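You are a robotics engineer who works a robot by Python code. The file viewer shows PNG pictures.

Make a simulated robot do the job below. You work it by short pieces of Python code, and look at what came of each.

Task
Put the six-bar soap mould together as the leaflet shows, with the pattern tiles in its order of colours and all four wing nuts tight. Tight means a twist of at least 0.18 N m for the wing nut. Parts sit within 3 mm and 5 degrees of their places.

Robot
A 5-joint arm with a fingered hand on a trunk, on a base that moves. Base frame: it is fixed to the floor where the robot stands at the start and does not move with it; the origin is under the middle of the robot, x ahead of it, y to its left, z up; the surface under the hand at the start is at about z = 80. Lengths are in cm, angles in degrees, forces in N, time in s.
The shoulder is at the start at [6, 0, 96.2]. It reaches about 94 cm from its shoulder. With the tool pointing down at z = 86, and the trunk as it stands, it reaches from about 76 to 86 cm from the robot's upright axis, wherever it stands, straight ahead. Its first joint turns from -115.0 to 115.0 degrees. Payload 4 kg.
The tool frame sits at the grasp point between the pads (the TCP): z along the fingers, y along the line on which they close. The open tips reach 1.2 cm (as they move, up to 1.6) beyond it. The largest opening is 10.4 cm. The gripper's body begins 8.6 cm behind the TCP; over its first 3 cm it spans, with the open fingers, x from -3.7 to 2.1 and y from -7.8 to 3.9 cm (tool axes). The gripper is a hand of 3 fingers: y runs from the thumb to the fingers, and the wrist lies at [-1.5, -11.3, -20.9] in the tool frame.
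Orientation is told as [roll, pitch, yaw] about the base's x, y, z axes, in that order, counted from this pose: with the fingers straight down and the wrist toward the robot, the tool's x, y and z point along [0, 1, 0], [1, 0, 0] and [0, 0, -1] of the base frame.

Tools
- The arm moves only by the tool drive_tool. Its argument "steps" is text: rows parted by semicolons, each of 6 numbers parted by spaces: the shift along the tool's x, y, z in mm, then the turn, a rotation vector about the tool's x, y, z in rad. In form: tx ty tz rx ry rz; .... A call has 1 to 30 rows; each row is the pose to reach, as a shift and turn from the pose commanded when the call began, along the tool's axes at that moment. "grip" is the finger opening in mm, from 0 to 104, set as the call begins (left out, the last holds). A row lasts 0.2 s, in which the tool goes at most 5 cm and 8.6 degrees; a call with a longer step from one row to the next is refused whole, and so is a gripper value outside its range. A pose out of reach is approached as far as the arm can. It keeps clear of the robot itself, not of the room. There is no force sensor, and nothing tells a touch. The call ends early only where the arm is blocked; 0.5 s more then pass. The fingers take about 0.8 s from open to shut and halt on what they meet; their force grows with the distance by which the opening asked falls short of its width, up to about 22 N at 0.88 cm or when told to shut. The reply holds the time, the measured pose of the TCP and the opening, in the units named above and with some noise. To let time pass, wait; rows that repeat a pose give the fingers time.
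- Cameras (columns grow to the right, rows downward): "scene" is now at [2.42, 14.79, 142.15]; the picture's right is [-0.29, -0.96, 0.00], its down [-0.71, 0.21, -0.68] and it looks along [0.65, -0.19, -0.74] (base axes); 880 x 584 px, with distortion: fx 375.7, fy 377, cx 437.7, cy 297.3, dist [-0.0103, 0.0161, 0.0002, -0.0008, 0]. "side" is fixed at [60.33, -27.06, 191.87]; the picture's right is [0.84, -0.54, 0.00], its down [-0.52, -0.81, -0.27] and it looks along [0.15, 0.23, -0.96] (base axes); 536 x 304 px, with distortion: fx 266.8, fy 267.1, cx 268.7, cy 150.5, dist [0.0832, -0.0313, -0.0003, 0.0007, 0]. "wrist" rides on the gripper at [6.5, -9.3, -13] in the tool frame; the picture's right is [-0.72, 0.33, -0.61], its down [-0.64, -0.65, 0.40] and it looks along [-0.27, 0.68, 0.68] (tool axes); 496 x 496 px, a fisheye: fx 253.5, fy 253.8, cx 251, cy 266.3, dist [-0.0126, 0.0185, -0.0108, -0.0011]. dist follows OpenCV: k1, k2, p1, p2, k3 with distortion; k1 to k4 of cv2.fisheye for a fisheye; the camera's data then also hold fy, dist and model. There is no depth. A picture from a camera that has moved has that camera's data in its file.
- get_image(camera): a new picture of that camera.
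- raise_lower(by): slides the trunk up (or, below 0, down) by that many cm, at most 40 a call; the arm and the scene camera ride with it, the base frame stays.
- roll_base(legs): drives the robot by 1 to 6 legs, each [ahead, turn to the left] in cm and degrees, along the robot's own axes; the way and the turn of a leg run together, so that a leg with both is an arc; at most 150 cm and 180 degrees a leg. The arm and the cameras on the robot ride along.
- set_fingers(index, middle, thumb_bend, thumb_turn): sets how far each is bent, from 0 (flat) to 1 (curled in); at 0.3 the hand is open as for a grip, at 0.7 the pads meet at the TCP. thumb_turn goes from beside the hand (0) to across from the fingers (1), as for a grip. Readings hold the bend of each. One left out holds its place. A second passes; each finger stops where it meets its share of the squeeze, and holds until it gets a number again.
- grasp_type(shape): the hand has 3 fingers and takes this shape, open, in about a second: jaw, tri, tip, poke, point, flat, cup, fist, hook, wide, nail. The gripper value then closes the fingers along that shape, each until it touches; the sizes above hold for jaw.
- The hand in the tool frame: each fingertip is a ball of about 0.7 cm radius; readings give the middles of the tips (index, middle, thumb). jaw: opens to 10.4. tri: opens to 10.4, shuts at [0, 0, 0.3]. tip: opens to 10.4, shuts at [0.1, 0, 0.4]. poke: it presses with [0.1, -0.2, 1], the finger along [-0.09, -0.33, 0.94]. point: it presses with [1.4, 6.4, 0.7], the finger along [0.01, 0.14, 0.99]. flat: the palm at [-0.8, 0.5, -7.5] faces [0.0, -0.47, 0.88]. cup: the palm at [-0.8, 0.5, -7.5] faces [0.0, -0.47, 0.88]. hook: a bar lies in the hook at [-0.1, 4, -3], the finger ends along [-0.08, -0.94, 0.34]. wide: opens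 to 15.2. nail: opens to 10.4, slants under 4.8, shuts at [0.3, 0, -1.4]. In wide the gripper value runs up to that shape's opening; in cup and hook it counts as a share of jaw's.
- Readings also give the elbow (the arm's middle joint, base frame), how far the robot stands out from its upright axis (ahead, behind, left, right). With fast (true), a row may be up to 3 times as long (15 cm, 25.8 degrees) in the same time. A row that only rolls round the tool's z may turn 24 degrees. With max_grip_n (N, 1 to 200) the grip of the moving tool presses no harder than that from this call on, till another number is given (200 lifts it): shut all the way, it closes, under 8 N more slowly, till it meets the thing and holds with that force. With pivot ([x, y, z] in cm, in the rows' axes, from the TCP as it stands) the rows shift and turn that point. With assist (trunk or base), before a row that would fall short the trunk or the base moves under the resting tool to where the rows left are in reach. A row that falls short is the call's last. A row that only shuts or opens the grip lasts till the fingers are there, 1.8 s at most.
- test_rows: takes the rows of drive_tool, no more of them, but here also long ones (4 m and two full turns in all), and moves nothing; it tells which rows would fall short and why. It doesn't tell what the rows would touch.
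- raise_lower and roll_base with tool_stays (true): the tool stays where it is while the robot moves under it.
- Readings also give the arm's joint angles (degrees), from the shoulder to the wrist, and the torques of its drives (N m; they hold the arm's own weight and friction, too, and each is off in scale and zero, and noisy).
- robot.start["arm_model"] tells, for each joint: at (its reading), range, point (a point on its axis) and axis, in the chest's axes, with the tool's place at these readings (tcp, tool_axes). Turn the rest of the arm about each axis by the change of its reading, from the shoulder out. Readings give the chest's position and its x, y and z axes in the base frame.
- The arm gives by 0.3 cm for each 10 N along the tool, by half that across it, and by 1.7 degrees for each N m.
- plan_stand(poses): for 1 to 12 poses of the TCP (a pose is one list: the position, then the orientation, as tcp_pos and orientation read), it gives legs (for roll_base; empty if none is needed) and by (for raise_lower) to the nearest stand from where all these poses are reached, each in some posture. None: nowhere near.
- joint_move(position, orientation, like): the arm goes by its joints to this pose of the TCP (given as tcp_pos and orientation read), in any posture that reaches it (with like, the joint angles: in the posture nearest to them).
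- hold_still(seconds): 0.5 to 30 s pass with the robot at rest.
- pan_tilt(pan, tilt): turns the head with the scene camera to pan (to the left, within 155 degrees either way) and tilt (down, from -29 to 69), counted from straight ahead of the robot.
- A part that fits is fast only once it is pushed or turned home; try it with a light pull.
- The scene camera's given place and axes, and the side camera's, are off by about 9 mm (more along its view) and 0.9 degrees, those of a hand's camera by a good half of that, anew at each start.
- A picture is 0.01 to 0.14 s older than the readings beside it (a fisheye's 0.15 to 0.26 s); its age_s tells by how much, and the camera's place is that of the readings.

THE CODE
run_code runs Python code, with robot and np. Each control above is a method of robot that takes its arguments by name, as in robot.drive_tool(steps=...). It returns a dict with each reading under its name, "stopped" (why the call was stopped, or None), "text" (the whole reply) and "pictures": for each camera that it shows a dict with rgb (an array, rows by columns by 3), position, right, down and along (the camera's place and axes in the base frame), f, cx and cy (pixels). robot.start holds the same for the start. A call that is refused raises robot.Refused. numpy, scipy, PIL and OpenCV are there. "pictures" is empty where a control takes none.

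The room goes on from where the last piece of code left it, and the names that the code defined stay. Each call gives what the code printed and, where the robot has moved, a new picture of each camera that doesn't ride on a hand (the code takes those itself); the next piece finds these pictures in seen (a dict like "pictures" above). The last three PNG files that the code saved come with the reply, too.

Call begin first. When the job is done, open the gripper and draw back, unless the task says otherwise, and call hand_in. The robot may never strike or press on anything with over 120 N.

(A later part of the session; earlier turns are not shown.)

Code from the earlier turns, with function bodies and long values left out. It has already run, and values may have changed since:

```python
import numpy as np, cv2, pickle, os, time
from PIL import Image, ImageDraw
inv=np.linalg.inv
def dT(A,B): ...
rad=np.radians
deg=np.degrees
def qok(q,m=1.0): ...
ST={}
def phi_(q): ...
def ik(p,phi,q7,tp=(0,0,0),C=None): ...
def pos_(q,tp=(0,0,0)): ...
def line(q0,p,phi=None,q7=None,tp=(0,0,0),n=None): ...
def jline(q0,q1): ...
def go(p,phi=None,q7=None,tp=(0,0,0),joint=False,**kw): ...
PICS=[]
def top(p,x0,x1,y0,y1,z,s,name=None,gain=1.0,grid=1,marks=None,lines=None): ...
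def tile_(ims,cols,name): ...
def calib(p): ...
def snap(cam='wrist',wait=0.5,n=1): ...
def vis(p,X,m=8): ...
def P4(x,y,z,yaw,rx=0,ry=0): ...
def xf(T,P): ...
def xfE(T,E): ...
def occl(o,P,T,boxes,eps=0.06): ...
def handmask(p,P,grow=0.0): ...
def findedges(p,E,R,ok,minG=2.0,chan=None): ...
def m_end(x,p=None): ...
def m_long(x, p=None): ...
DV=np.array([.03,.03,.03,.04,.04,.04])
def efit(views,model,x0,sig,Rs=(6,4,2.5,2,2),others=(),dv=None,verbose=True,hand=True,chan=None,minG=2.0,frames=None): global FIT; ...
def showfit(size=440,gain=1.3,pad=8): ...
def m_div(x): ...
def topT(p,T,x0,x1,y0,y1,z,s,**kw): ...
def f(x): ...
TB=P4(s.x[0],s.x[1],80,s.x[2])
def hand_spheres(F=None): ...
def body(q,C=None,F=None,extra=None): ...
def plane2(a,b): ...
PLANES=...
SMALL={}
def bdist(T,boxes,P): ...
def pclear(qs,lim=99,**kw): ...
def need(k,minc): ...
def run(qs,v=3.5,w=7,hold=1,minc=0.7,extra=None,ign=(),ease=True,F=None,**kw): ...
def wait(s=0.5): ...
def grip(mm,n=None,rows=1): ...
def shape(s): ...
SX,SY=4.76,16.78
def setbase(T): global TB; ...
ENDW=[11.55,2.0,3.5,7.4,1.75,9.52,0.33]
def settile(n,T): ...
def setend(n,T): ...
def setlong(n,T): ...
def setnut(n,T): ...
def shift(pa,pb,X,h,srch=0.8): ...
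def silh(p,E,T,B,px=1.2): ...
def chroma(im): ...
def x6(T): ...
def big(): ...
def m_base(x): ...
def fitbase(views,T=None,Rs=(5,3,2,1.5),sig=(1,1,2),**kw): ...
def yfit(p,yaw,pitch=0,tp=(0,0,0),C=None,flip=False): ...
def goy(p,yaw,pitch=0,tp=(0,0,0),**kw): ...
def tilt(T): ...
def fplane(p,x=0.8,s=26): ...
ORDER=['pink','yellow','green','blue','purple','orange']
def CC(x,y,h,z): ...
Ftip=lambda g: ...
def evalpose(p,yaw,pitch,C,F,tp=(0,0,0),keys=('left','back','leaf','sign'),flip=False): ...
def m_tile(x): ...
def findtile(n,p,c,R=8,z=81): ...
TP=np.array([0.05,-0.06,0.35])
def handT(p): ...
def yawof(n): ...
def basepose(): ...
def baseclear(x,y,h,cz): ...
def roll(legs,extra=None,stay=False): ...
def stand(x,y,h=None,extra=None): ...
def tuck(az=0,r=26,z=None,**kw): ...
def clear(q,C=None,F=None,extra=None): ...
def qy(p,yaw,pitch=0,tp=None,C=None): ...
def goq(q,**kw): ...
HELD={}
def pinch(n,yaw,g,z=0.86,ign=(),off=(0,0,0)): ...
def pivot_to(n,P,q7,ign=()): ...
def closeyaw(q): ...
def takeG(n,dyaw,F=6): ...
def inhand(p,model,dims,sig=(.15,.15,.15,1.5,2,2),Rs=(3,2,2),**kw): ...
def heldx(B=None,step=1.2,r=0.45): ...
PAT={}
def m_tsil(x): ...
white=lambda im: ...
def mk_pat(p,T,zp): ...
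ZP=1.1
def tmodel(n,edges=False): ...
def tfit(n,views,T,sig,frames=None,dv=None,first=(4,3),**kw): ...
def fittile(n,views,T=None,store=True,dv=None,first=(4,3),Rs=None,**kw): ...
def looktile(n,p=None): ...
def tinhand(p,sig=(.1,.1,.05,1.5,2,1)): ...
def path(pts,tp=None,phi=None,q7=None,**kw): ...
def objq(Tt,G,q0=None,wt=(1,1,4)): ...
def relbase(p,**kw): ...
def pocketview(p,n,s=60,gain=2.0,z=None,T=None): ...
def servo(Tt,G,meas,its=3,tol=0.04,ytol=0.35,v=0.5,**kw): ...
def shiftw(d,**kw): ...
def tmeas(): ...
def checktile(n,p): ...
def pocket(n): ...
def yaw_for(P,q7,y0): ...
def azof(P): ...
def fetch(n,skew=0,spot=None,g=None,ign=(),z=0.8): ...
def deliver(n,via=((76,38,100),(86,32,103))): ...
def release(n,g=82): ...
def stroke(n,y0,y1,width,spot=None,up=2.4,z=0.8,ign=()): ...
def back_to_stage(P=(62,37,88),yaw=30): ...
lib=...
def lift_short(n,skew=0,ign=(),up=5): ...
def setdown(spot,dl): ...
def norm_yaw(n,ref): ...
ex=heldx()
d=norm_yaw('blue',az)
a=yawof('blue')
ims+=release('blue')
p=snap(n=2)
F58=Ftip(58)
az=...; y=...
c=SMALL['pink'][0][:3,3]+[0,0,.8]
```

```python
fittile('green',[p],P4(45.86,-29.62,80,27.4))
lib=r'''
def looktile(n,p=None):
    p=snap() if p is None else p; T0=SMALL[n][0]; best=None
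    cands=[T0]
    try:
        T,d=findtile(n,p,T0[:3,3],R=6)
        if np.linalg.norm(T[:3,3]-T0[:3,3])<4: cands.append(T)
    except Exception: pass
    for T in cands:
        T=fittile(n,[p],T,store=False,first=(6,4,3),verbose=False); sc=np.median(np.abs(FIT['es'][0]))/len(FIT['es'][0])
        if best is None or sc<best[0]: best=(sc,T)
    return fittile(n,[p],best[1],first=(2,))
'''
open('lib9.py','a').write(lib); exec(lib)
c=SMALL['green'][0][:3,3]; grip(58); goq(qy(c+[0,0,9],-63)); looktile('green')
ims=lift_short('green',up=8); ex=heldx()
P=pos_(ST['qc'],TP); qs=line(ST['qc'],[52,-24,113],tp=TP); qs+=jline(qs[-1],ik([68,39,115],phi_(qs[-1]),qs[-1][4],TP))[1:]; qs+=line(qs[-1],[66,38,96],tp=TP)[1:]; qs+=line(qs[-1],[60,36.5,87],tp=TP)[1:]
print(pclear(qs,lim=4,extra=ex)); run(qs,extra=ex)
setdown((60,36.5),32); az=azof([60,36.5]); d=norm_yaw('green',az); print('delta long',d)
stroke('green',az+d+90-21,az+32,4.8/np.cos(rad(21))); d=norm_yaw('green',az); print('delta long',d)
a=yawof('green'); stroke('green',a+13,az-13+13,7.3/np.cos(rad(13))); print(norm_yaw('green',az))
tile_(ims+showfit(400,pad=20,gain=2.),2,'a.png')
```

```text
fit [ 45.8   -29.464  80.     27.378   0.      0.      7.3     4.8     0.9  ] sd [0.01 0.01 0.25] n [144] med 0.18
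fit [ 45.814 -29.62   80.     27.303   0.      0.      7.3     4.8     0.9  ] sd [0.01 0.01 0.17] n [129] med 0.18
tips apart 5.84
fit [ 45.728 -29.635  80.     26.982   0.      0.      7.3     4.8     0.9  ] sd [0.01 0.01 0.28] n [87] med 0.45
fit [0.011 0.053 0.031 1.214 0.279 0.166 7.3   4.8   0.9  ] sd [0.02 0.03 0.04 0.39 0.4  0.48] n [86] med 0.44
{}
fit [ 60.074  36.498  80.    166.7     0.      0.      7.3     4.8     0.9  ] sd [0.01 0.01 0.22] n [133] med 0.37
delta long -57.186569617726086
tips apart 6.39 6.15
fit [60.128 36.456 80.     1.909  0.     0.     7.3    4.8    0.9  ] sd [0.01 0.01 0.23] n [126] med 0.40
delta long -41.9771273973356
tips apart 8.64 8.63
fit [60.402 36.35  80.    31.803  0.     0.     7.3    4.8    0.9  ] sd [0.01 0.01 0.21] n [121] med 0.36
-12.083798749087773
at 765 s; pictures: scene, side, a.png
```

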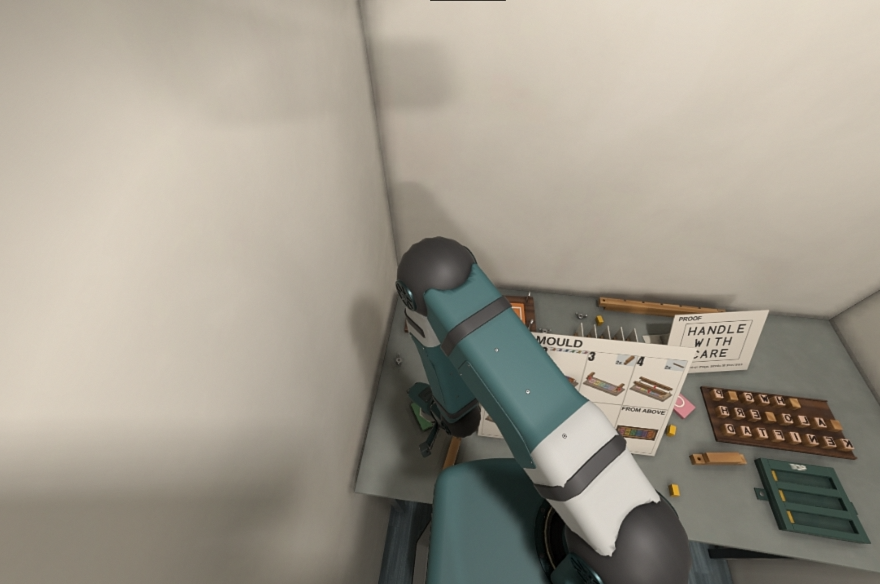

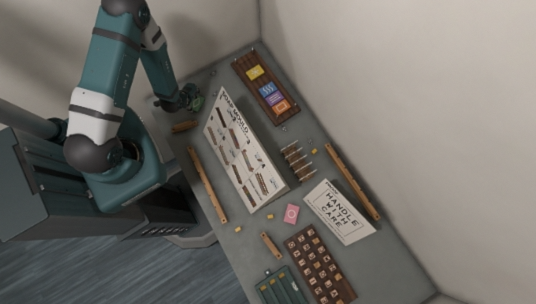

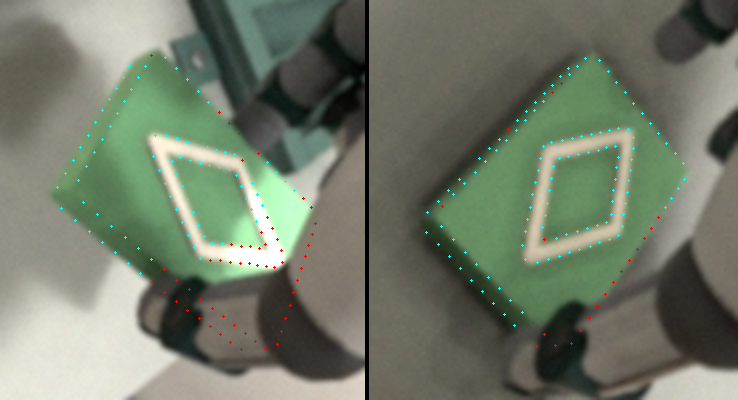

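```python
ims=fetch('green'); ims=ims[1:]+deliver('green'); ims+=release('green'); tile_(ims,3,'a.png')
```

```text
tips apart 8.52
fit [60.368 36.375 80.    25.631  0.     0.     7.3    4.8    0.9  ] sd [0.01 0.01 0.26] n [89] med 0.55
G [-0.079 -0.098  1.111] [-0.07  4.04  0.41 -0.86 -0.19 -5.79  0.06 -4.36  0.33]
fit [-0.02   0.059  0.032  0.942  4.647 -0.02   7.3    4.8    0.9  ] sd [0.03 0.01 0.04 0.18 0.57 0.43] n [105] med 0.38
[-14.791  70.175  91.764 -20.127  16.228] [-0.307 -0.073 -0.014]
  err [ 0.03  0.2   0.5   1.55  2.19 -0.22]
  err [-0.07 -0.12 -0.01  0.65  2.1   0.71]
  err [-0.06  0.03 -0.05 -0.07  2.45  0.71]
  err [ 0.05  0.05  0.04 -0.14  2.6   0.6 ]
  err [-0.03 -0.08 -0.01  0.46  2.08  0.6 ]
down [ 0.01 -0.17  0.21  0.21  0.71  0.76] [-0.07  4.04  0.41 -0.86 -0.19 -5.79  0.08 -4.28  0.36]
green flat [-0.03 -0.03 -0.07] 0.45 free [ 0.04 -0.09 -0.13  0.08 -2.43 -0.34]
at 791 s; pictures: scene, side, a.png
```

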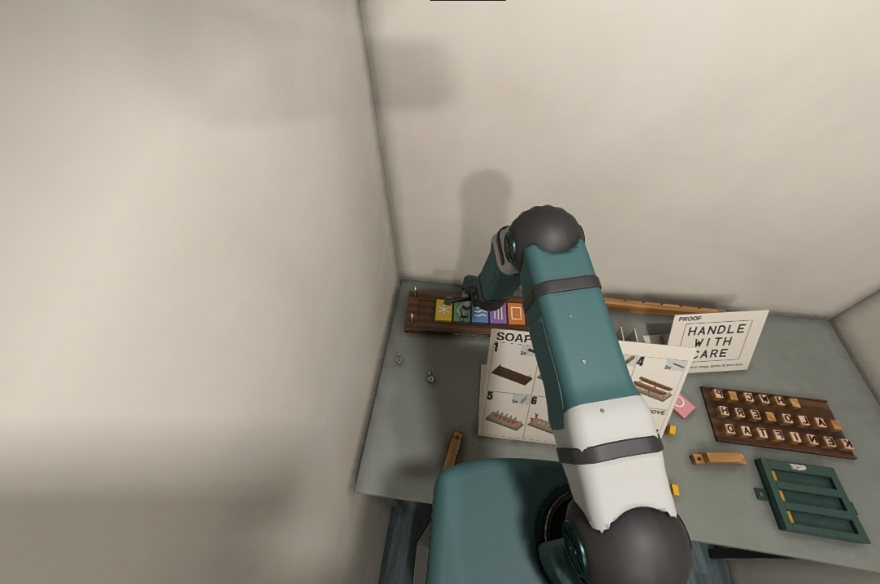

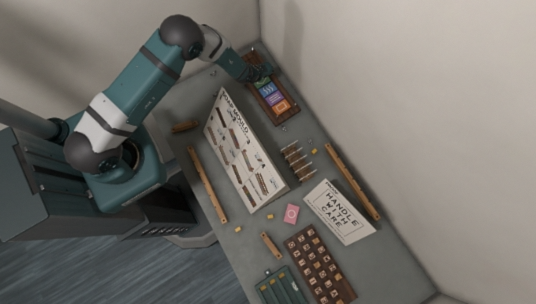

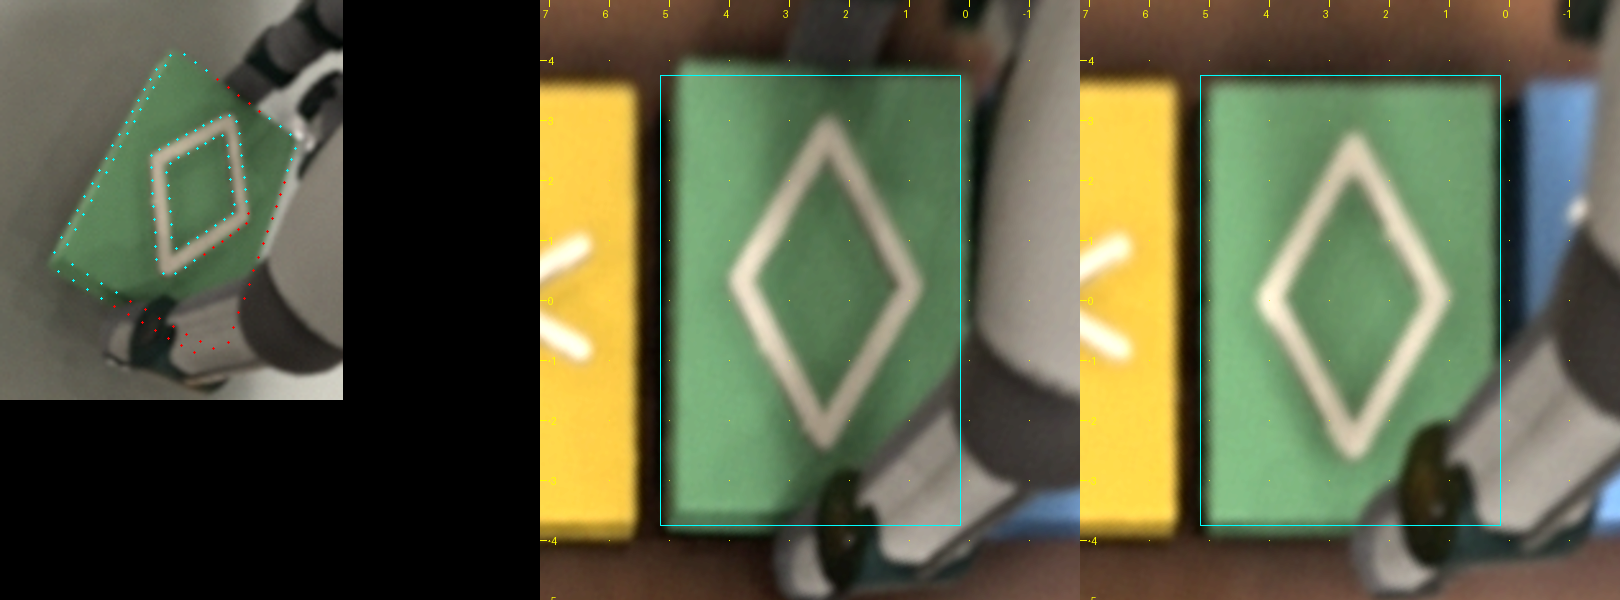

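```python
lib=r'''
def legclear(q,leg,extra):
    x,y,h=basepose(); cz=ST['C'][2,3]; a,t=leg; n=int(max(abs(a)/4,abs(t)/8,1))+1; w=99
    for i in range(n):
        h+=t/n/2; x+=a/n*np.cos(rad(h)); y+=a/n*np.sin(rad(h)); h+=t/n/2
        w=min(w,min(v for k,v in clear(q,P4(x,y,cz,h),extra=extra).items()))
    return w
def roll2(leg,extra=None,m=5):
    q0=ST['qc']
    for d in sorted(range(-150,151,10),key=abs):
        q=q0+[d,0,0,0,0]
        if qok(q,3) and legclear(q,leg,extra)>m and min(pclear(jline(q0,q)[::3],extra=extra).values())>2.5:
            if d: goq(q,extra=extra)
            return roll([leg],extra)
    if abs(leg[1])>25: roll2([0,leg[1]/2],extra,m); return roll2([0,leg[1]/2],extra,m)
    if abs(leg[0])>15: roll2([leg[0]/2,0],extra,m); return roll2([leg[0]/2,0],extra,m)
    raise RuntimeError('no arm posture for leg')
def stand(x,y,h=None,extra=None,back=None):
    X,Y,H=basepose(); d=np.hypot(x-X,y-Y); wrap=lambda a:(a+180)%360-180
    if d>0.8:
        a=deg(np.arctan2(y-Y,x-X)); s=1
        if (abs(a)>95 if back is None else back): a=wrap(a+180); s=-1
        if abs(wrap(a-H))>0.7: roll2([0,wrap(a-H)],extra)
        roll2([s*d,0],extra)
    if h is not None and abs(wrap(h-basepose()[2]))>0.7: roll2([0,wrap(h-basepose()[2])],extra)
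    print('base',basepose().round(1))
'''
open('lib9.py','a').write(lib); exec(lib)
shiftw([0,0,8],v=2,ign=('base',)); go([88,25,120],150,0,tp=TP); tuck(az=0,r=40,z=122)
stand(14,10.8); stand(14,-38,0)
c=SMALL['pink'][0][:3,3]+[0,0,.8]; print(azof(c))
for y in (40.6,30,20,0,-5): q=qy(c,y); print(y,q.round(),pclear([q],lim=2.5,F=Ftip(82)))
```

```text
base [14.  11.   0.2]
Traceback (most recent call last):
  File "code72", line 31, in <module>
    stand(14,10.8); stand(14,-38,0)
                    ~~~~~^^^^^^^^^^
RuntimeError: no arm posture for leg
at 811 s; pictures: scene, side
```

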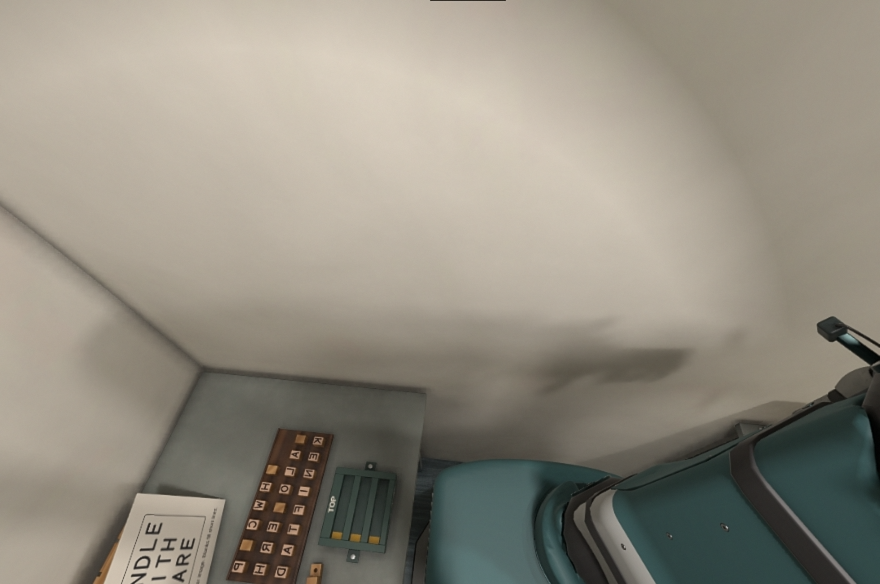

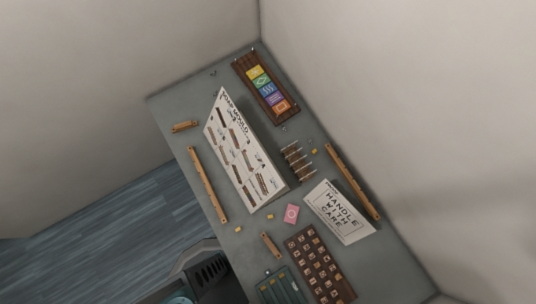

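```python
print(basepose(),ST['qc'],pos_(ST['qc']),pclear([ST['qc']],lim=15))
PLANES['rear']=np.array([1,0,0,36.])
src=open('lib9.py').read(); src=src[src.rindex('def roll2'):src.rindex('def stand')].replace("if qok(q,3) and legclear","if qok(q,3) and max(abs(basepose()[2]-q[0]),abs(basepose()[2]+leg[1]-q[0]))<80 and legclear")
open('lib9.py','a').write(src); exec(src)
h=basepose()[2]
if abs(h+90)>1: roll([[0,-90-h]])
roll([[-24,0]]); q=ST['qc'].copy(); q[0]=-80; print(pclear(jline(ST['qc'],q),lim=15)); goq(q)
stand(14,-38,0)
c=SMALL['pink'][0][:3,3]+[0,0,.8]; print(azof(c))
for y in (40.6,30,20,0,-5): q=qy(c,y); print(y,q.round(),pclear([q],lim=2.5,F=Ftip(82)))
```

```text
[ 12.97  -38.52  -90.911] [ 61.948  -4.578 132.526  22.281   0.351] [-21.942 -64.089 122.236] {'right': 8.59, 'self': 4.98}
{'right': 9.6, 'rear': 8.3, 'self': 0.56}
Traceback (most recent call last):
  File "code73", line 8, in <module>
    roll([[-24,0]]); q=ST['qc'].copy(); q[0]=-80; print(pclear(jline(ST['qc'],q),lim=15)); goq(q)
                                                                                           ~~~^^^
AssertionError: ('clearance', {'self': 0.56})
at 814 s; pictures: scene, side
```

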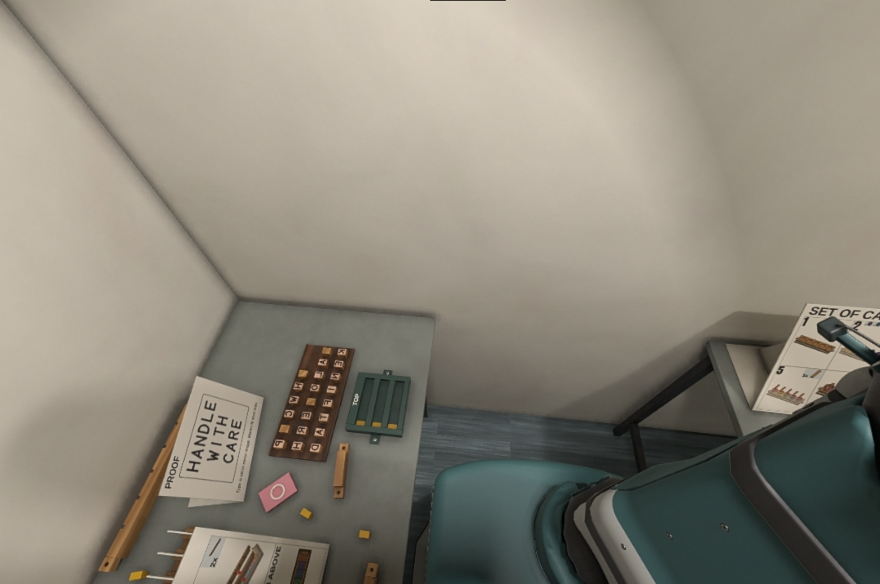

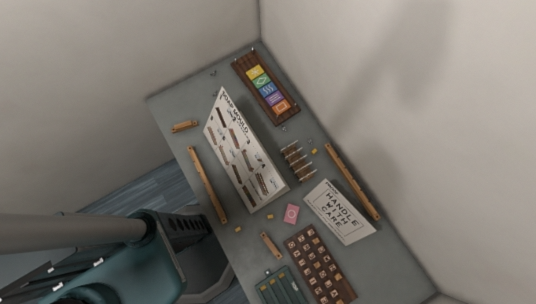

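```python
src=open('lib9.py').read(); s1=src[src.rindex('def legclear'):src.index('def roll2',src.rindex('def legclear'))].replace(".items()))",".items() if k!='self'))")
s2=src[src.index('def roll('):src.index('def stand')].replace("worst[k]=min(worst.get(k,99),v)","worst[k]=min(worst.get(k,99),v if k!='self' else 99)")
s3_=src[src.rindex('def roll2'):].replace(">2.5:",">1.5:")
open('lib9.py','a').write('\n'+s1+s2+s3_); exec(s1+s2+s3_)
q=ST['qc'].copy(); q[0]=-60; print(pclear(jline(ST['qc'],q),lim=15)); goq(q)
stand(14,-38,0)
c=SMALL['pink'][0][:3,3]+[0,0,.8]; print(azof(c))
for y in (40.6,30,20,0,-5): q=qy(c,y); print(y,q.round(),pclear([q],lim=2.5,F=Ftip(82)))
```

```text
{'right': 9.59, 'rear': 8.3, 'self': 3.72}
base [ 14.  -38.    1.3]
11.637526124402571
40.6 [-11.  72. 108. -43. -36.] {'table': 0.05, 'leaf': 2.1, 'pink': 0.46}
30 [-10.  70. 107. -37. -23.] {'table': 0.05, 'pink': 0.38}
20 [-10.  70. 106. -34. -12.] {'table': 0.05, 'pink': 0.15}
0 [ -8.  71. 107. -35.  11.] {'table': 0.05, 'pink': 0.02, 'q2': 2.03}
-5 [ -7.  71. 107. -37.  17.] {'table': 0.05, 'pink': 0.33, 'q2': 1.73}
at 828 s; pictures: scene, side
```

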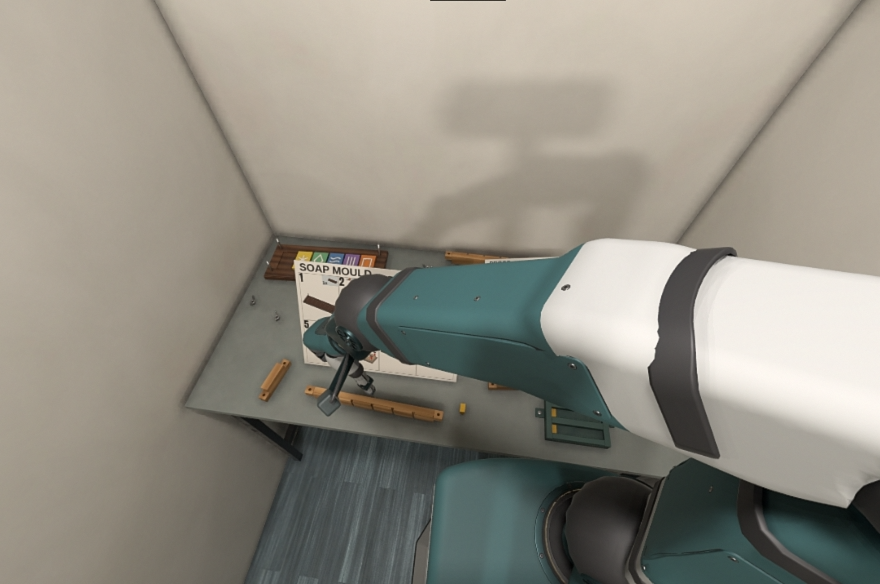

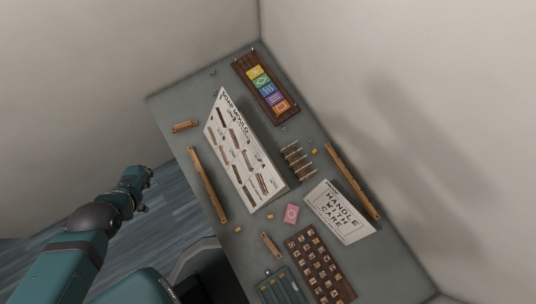

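```python
tuck(az=0,r=42,z=118); grip(83); goq(qy([64,-32,98],20)); goq(qy([69,-28.5,88],30)); looktile('pink')
ims=fetch('pink',skew=-4,C=CC(24,12,0,129)); tile_(ims,2,'a.png')
```

```text
fit [ 69.485 -27.917  80.     40.552   0.      0.      7.3     4.8     0.9  ] sd [0.01 0.01 0.17] n [124] med 0.30
tips apart 8.4
fit [ 69.445 -28.013  80.    -20.103   0.      0.      7.3     4.8     0.9  ] sd [0.01 0.01 0.48] n [50] med 0.88
G [-0.37  -0.234  1.126] [ 0.09  3.95  0.38 -0.77 -0.28 -5.83  0.01 -4.42  0.33]
fit [-0.015 -0.052  0.028  0.95   0.936 -0.576  7.3    4.8    0.9  ] sd [0.03 0.03 0.04 0.43 1.25 0.51] n [51] med 0.76
at 849 s; pictures: scene, side, a.png
```

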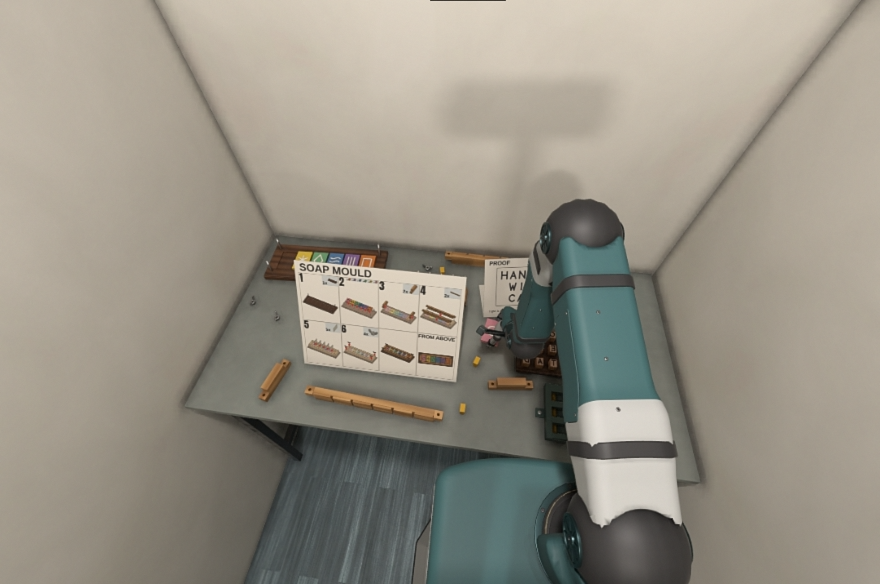

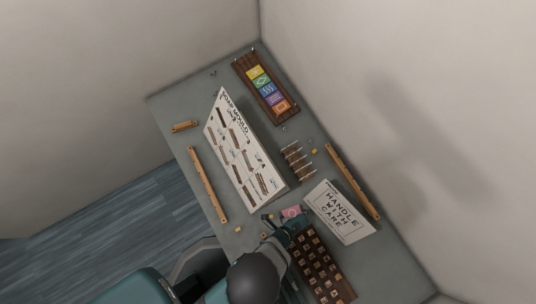

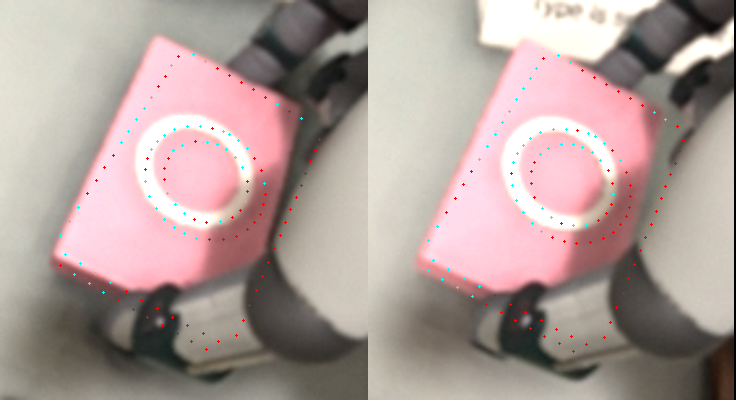

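```python
lib=r'''
def score(): e=FIT['es'][0]; ok,uv,n,w=FIT['M'][0]; return float((w[ok]*np.exp(-e**2/0.5)).sum())
def multi(n,p,T,dxy=(-0.35,0,0.35),dy=(-5,0,5)):
    best=None
    for a in dxy:
        for b in dxy:
            for c in dy:
                U=tfit(n,[p],T@P4(a,b,0,c),[1,1,0,8,0,0],first=(3,),verbose=False); s=score()
                if best is None or s>best[0]: best=(s,U)
    return tfit(n,[p],best[1],[1,1,0,8,0,0],first=(2,))
'''
open('lib9.py','a').write(lib); exec(lib)
p=PICS[-2]; T=multi('pink',p,P4(69.5,-27.8,80,-14)); ims=showfit(400,pad=20,gain=1.2)
HELD['G']=HELD['G0']=inv(handT(p))@T; print(HELD['G']); tinhand(PICS[-1]); ims+=showfit(400,pad=20,gain=1.2); tile_(ims,2,'a.png')
```

```text
fit [ 69.67  -27.686  80.    -12.641   0.      0.      7.3     4.8     0.9  ] sd [0.01 0.01 0.17] n [83] med 0.33
[[ 0.064  0.939  0.337 -0.016]
 [ 0.998 -0.068 -0.001 -0.111]
 [ 0.022  0.336 -0.942  1.253]
 [ 0.     0.     0.     1.   ]]
fit [ 0.012 -0.027 -0.06   0.483  0.85   0.313  7.3    4.8    0.9  ] sd [0.02 0.01 0.03 0.14 0.53 0.46] n [94] med 0.28
at 849 s; pictures: a.png
```

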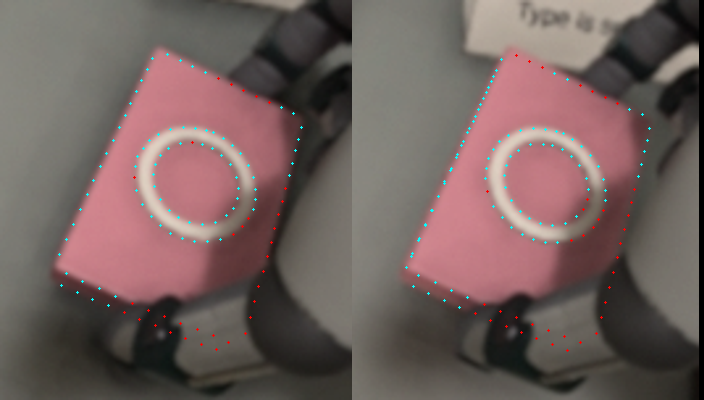

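```python
ex=heldx(); path([[64,-33,96],[60,-36,118]],extra=ex); tuck(az=0,r=41,z=121,extra=ex)
stand(12,-5,extra=ex,back=False); stand(24,12,0,extra=ex)
print(ST['F'].ravel()); p=snap(); tinhand(p)
goq(ik([76,38,112],phi_(ST['qc']),ST['qc'][4],TP),extra=ex)
ims=deliver('pink',via=((84,38,104),)); ims+=release('pink'); tile_(ims,3,'a.png')
```

```text
base [10.1 -4.  96.4]
base [24.1 12.2 -0.1]
[ 0.09  3.95  0.38 -0.86 -0.37 -5.92 -0.04 -4.19  0.33]
fit [ 0.122  0.043 -0.048 -0.55   0.675  0.446  7.3    4.8    0.9  ] sd [0.02 0.01 0.03 0.16 0.51 0.44] n [95] med 0.30
[-21.447  75.496  79.179 -15.861  30.171] [-0.347 -0.124 -0.019]
  err [ 0.06  0.02  0.72 -0.53  1.34 -0.24]
  err [ 0.13 -0.01 -0.12 -0.35 -1.15  0.38]
  err [-0.11 -0.   -0.    0.21  0.24 -0.28]
  err [-0.03 -0.03 -0.03  1.01 -0.34 -0.34]
  err [ 0.08 -0.1   0.05 -0.41 -0.91  0.4 ]
down [ 0.02 -0.    0.23  1.24  2.27  0.41] [ 0.09  3.95  0.38 -0.86 -0.37 -5.92 -0.03 -4.16  0.27]
pink flat [-0.09 -0.07 -0.26] 0.47 free [-0.16 -0.07  0.18 -0.32  1.04  0.24]
at 893 s; pictures: scene, side, a.png
```

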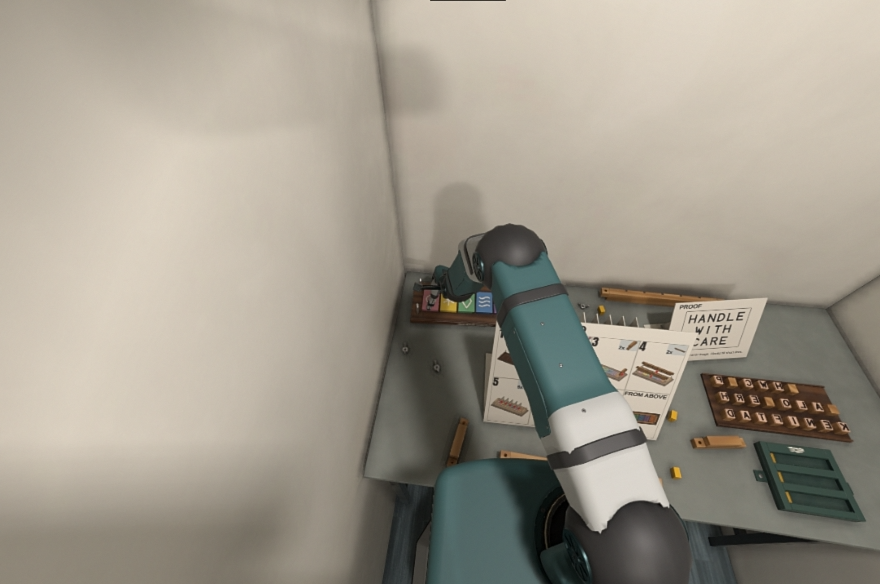

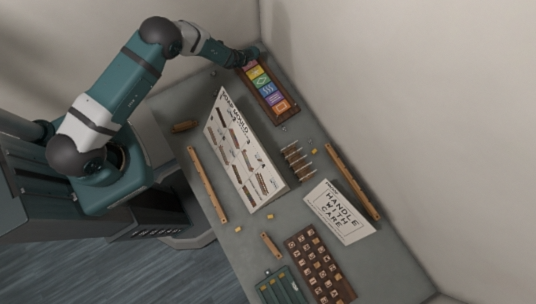

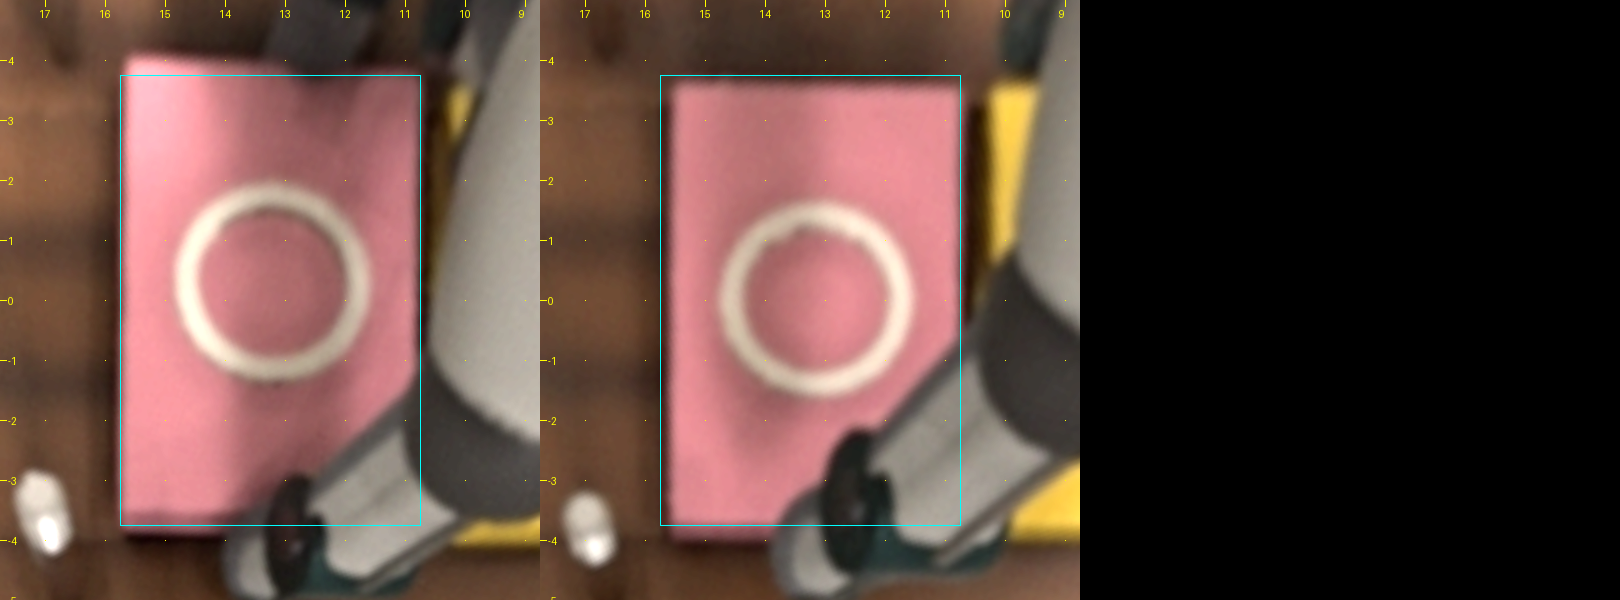

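```python
shiftw([0,0,8],v=2,ign=('base',)); grip(30)
MV=[]
for P,ph,q7 in [([86,34,93],150,15),([90,32,94],178,0),([90,18,94],180,0),([90,6,94],178,0),([87,16,93],152,0),([89,12,95],180,-70),([88,30,95],180,-70),([84,30,96],170,60)]:
    go(P,ph,q7,tp=TP); MV.append(snap(n=2))
T=fitbase(MV,Rs=(3,2,1.5)); print(dT(TB,T)); setbase(T); MVc=[dict(v) for v in FIT['views']]
TT={}
for n in ORDER:
    V=[v for v in MVc if vis(v,pocket(n)[:3,3],30)]
    TT[n]=tfit(n,V,pocket(n),[.3,.3,.3,3,4,3],first=(3,2),dv=DV*0.3,verbose=False); print(n,x6(inv(pocket(n))@TT[n]).round(2),len(V))
tile_([topT(MVc[i],TB,-7.5,7.5,-20,20,2.8,40,gain=1.6,grid=2) for i in (1,2)],1,'a.png')
```

```text
fit [90.803 26.285 80.     1.593  0.     0.    13.83  37.74   1.88 ] sd [0.01 0.02 0.02] n [90, 96, 99, 94, 105, 153, 145, 88] med 0.26
[ 0.015 -0.05   0.     0.     0.    -0.001]
pink [-0.06  0.    0.06 -0.6   0.52 -0.44] 7
yellow [-0.07 -0.03  0.09 -0.03  0.08 -0.69] 8
green [-0.06 -0.07  0.08  0.05  0.05  0.01] 8
blue [-0.03 -0.05  0.11 -0.57 -0.09 -0.04] 8
purple [-0.05 -0.02  0.06  0.18 -0.18 -0.05] 8
orange [-0.04  0.05  0.08  0.23  0.08 -0.17] 8
at 920 s; pictures: scene, side, a.png
```

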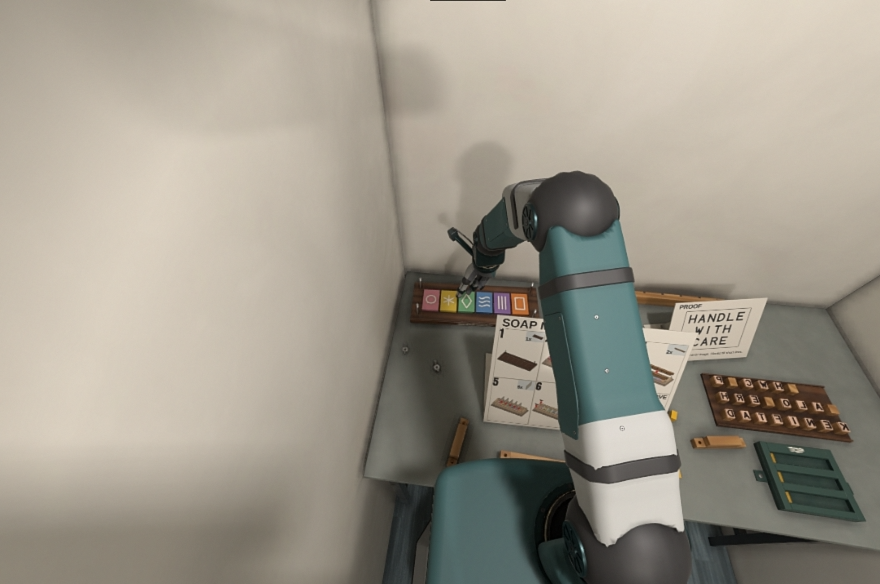

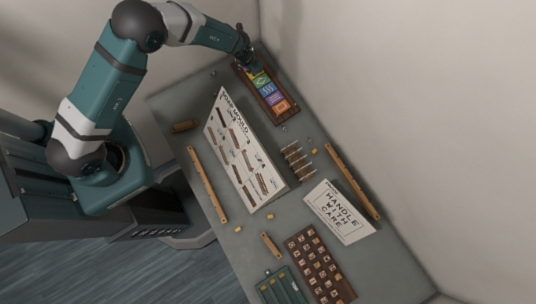

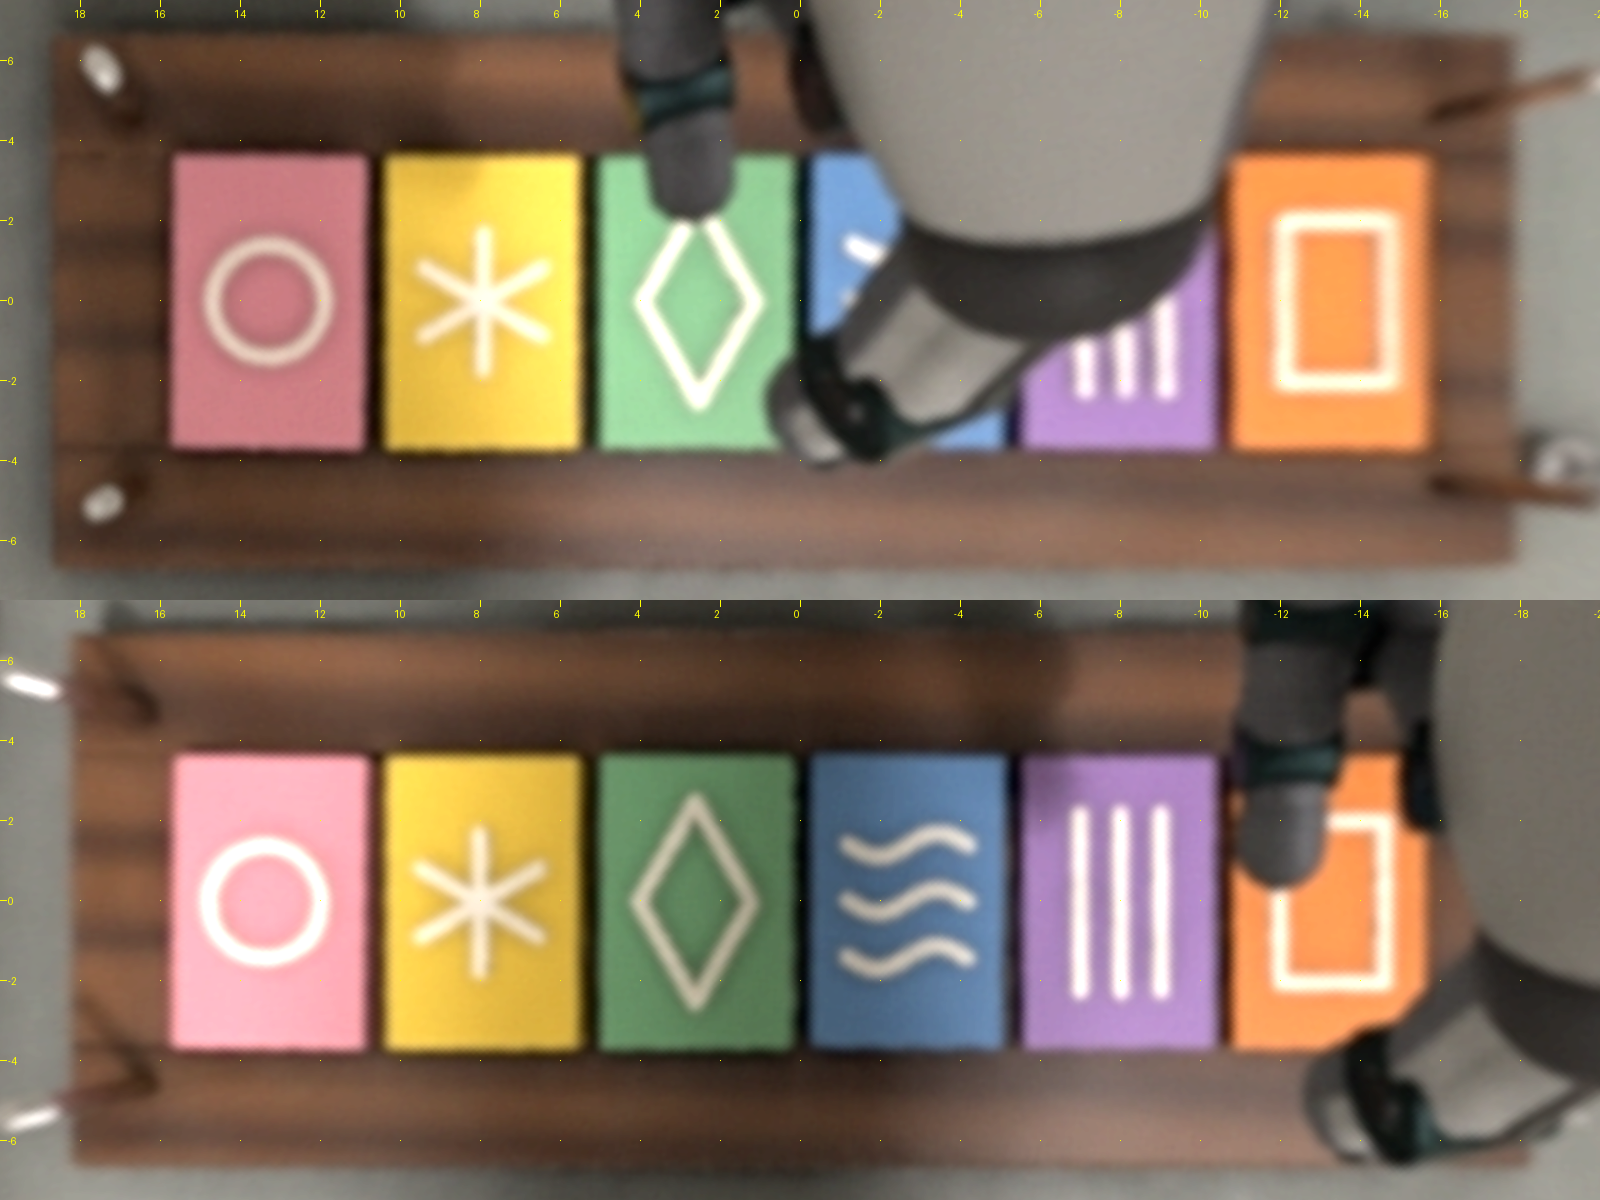

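```python
lib=r'''
def m_pat(x):
    return P4(*x[:6]),[((-6.9,-18.87,0),(6.9,18.87,1.88))],MPAT
def locate(p,sg=0.08,Rs=(3,2,1.5),extra=()):
    """camera pose from the tile patterns"""
    oth=[v for k,v in SMALL.items() if k not in ['base']+ORDER]+list(extra)
    if 'n' in HELD and HELD.get('B'): oth.append((handT(p)@HELD['G'],HELD['B']))
    efit([p],m_pat,x6(TB),np.zeros(6),dv=np.array([sg]*3+[.07]*3),Rs=Rs,others=oth,verbose=False,chan=white,minG=1.5)
    return FIT['views'][0]
def fitmould(views,T=None,Rs=(4,3,2,1.5),**kw):
    T=TB if T is None else T; oth=[v for k,v in SMALL.items() if k not in ['base']+ORDER]
    return P4(*efit(views,m_pat,x6(T),[1,1,0,2,0,0],dv=DV,Rs=Rs,others=oth,chan=white,minG=1.5,**kw)[:6])
'''
open('lib9.py','a').write(lib); exec(lib)
MPAT=[]
for n in ORDER:
    x=x6(inv(TB)@TT[n]); x[2]=1.95; x[4:]=0; E=PAT[n].copy(); E[:,2]=ZP; MPAT.append(xfE(P4(*x),E))
MPAT=np.vstack(MPAT)
close=[q_ for q_ in PICS if q_['cam']=='wrist' and q_['t']>880][-11:-8]
V=[locate(v) for v in close+MV]
ims=[]
for sx,sy in ((-1,1),(1,1),(-1,-1),(1,-1)):
    X=xf(TB,[sx*SX,sy*SY,7])[0]; c=[v for v in V if vis(v,X,15) and not handmask(v,X[None])[0]]; c.sort(key=lambda v:np.linalg.norm(v['position']-X))
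    for v in (c[:1]+c[-len(c)+1:][:5] if sy<0 else [c[0]]+c[2:7]):
        im=topT(v,TB,sx*SX-1.2,sx*SX+1.2,sy*SY-1.2,sy*SY+1.2,7.0,120,gain=1.2,grid=0,lines=[[(sx*SX+.3*np.cos(a),sy*SY+.3*np.sin(a)) for a in np.linspace(0,6.3,20)]])
        ImageDraw.Draw(im).text((3,3),str(xf(inv(TB),v['position'])[0].round(0)-[sx*SX,sy*SY,7]),fill=(255,255,0)); ims.append(im)
    ims+=[Image.new('RGB',(10,10))]*((-len(ims))%6)
tile_(ims,6,'a.png')
```

```text
at 920 s; pictures: a.png
```

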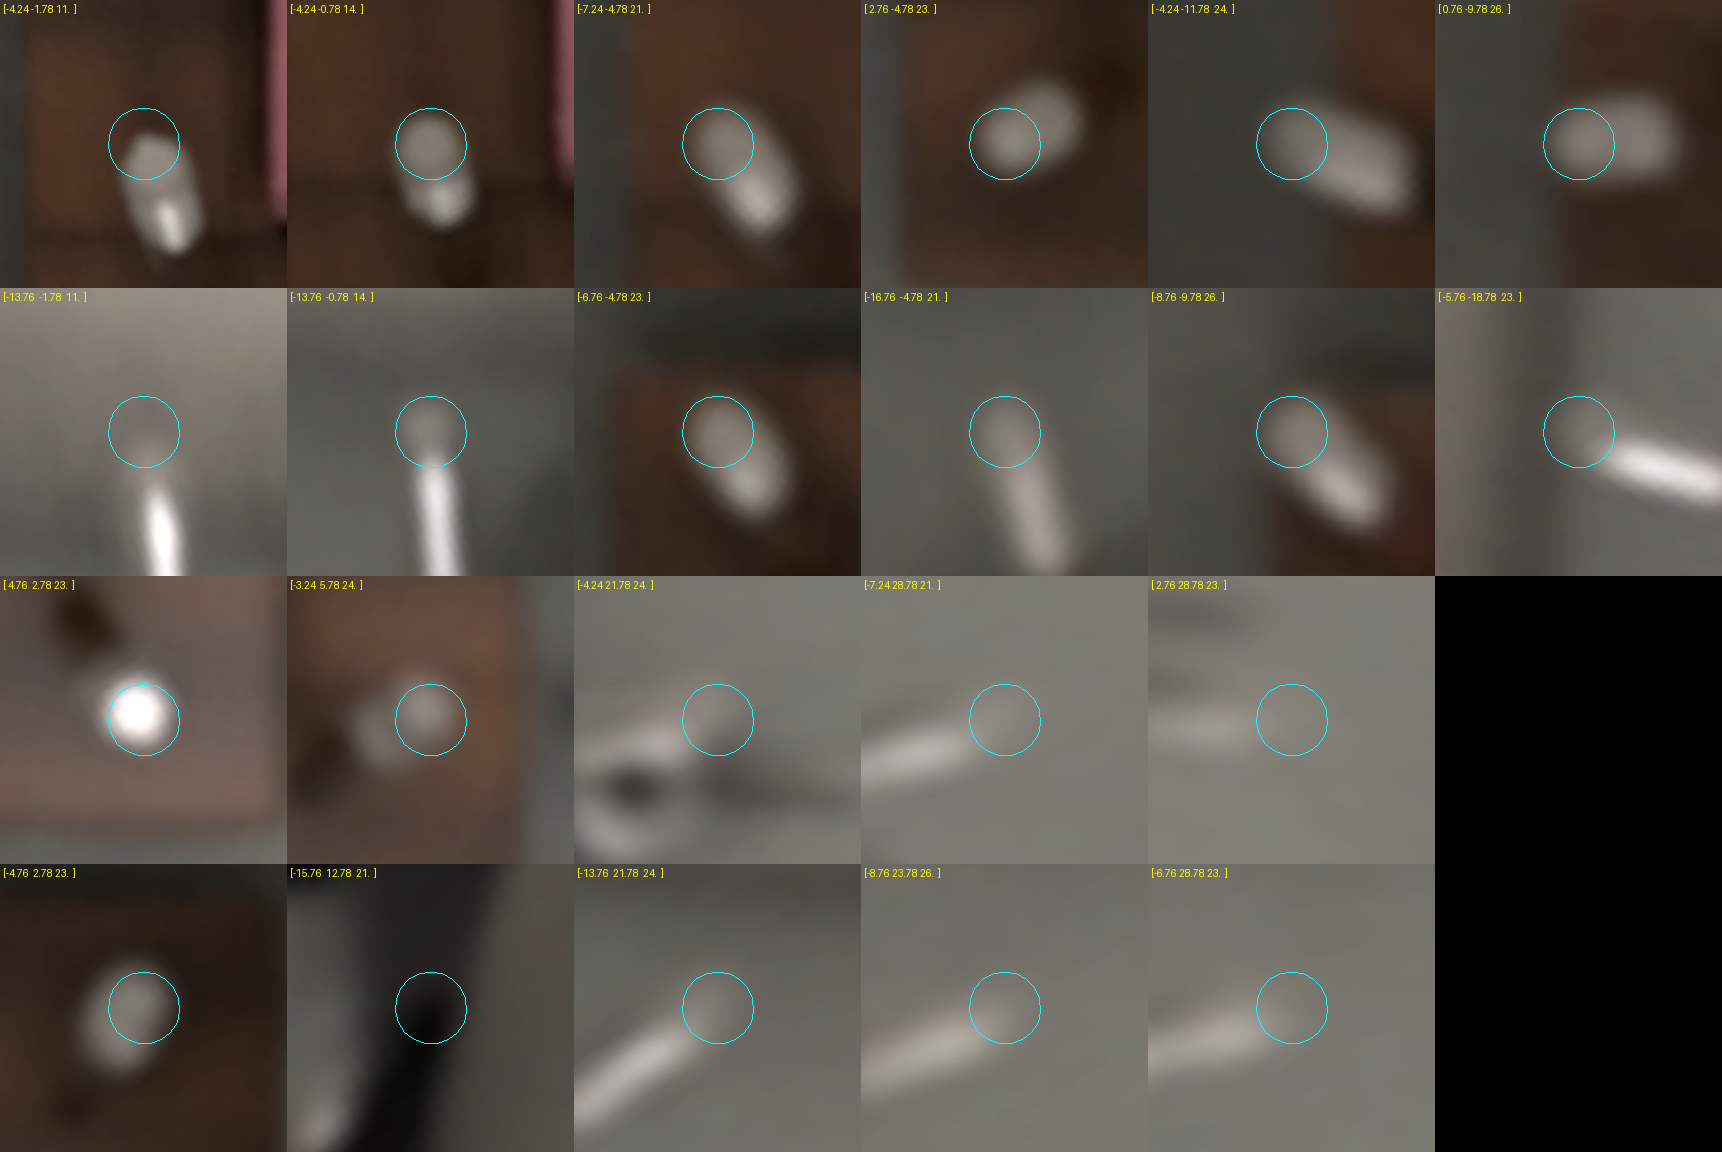

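```python
D=P4(0.025,0.02,0,0.15); MPAT=xfE(inv(D),MPAT); SX,SY=4.75,16.75; setbase(TB@D)
for n in ORDER: settile(n,pocket(n))
go([86,25,118],150,0,tp=TP); go([62,-32,116],150,0,tp=TP,joint=True); grip(84)
EV=[]
for P,ph,q7 in [([55,-38,94],165,0),([52,-36,90],143,0),([56,-33,90],140,28),([60,-36,93],175,40)]:
    go(P,ph,q7,tp=TP); EV.append(snap(n=2))
x=efit(EV,m_end,np.r_[x6(SMALL['endB'][0]),ENDW],[1,1,0,5,0,0,.1,.1,.2,.1,.2,.1,.05],dv=DV,Rs=(4,3,2,1.5)); tile_(showfit(450,gain=1.4),4,'a.png')
setend('endB',P4(*x[:6]))
```

```text
fit [ 55.916 -33.359  80.    -84.017   0.      0.     11.563   2.005   3.522   7.38    1.758   9.509   0.325] sd [0.02 0.02 0.07 0.03 0.01 0.05 0.03 0.05 0.03 0.01] n [82, 72, 71, 53] med 0.16
at 938 s; pictures: scene, side, a.png
```

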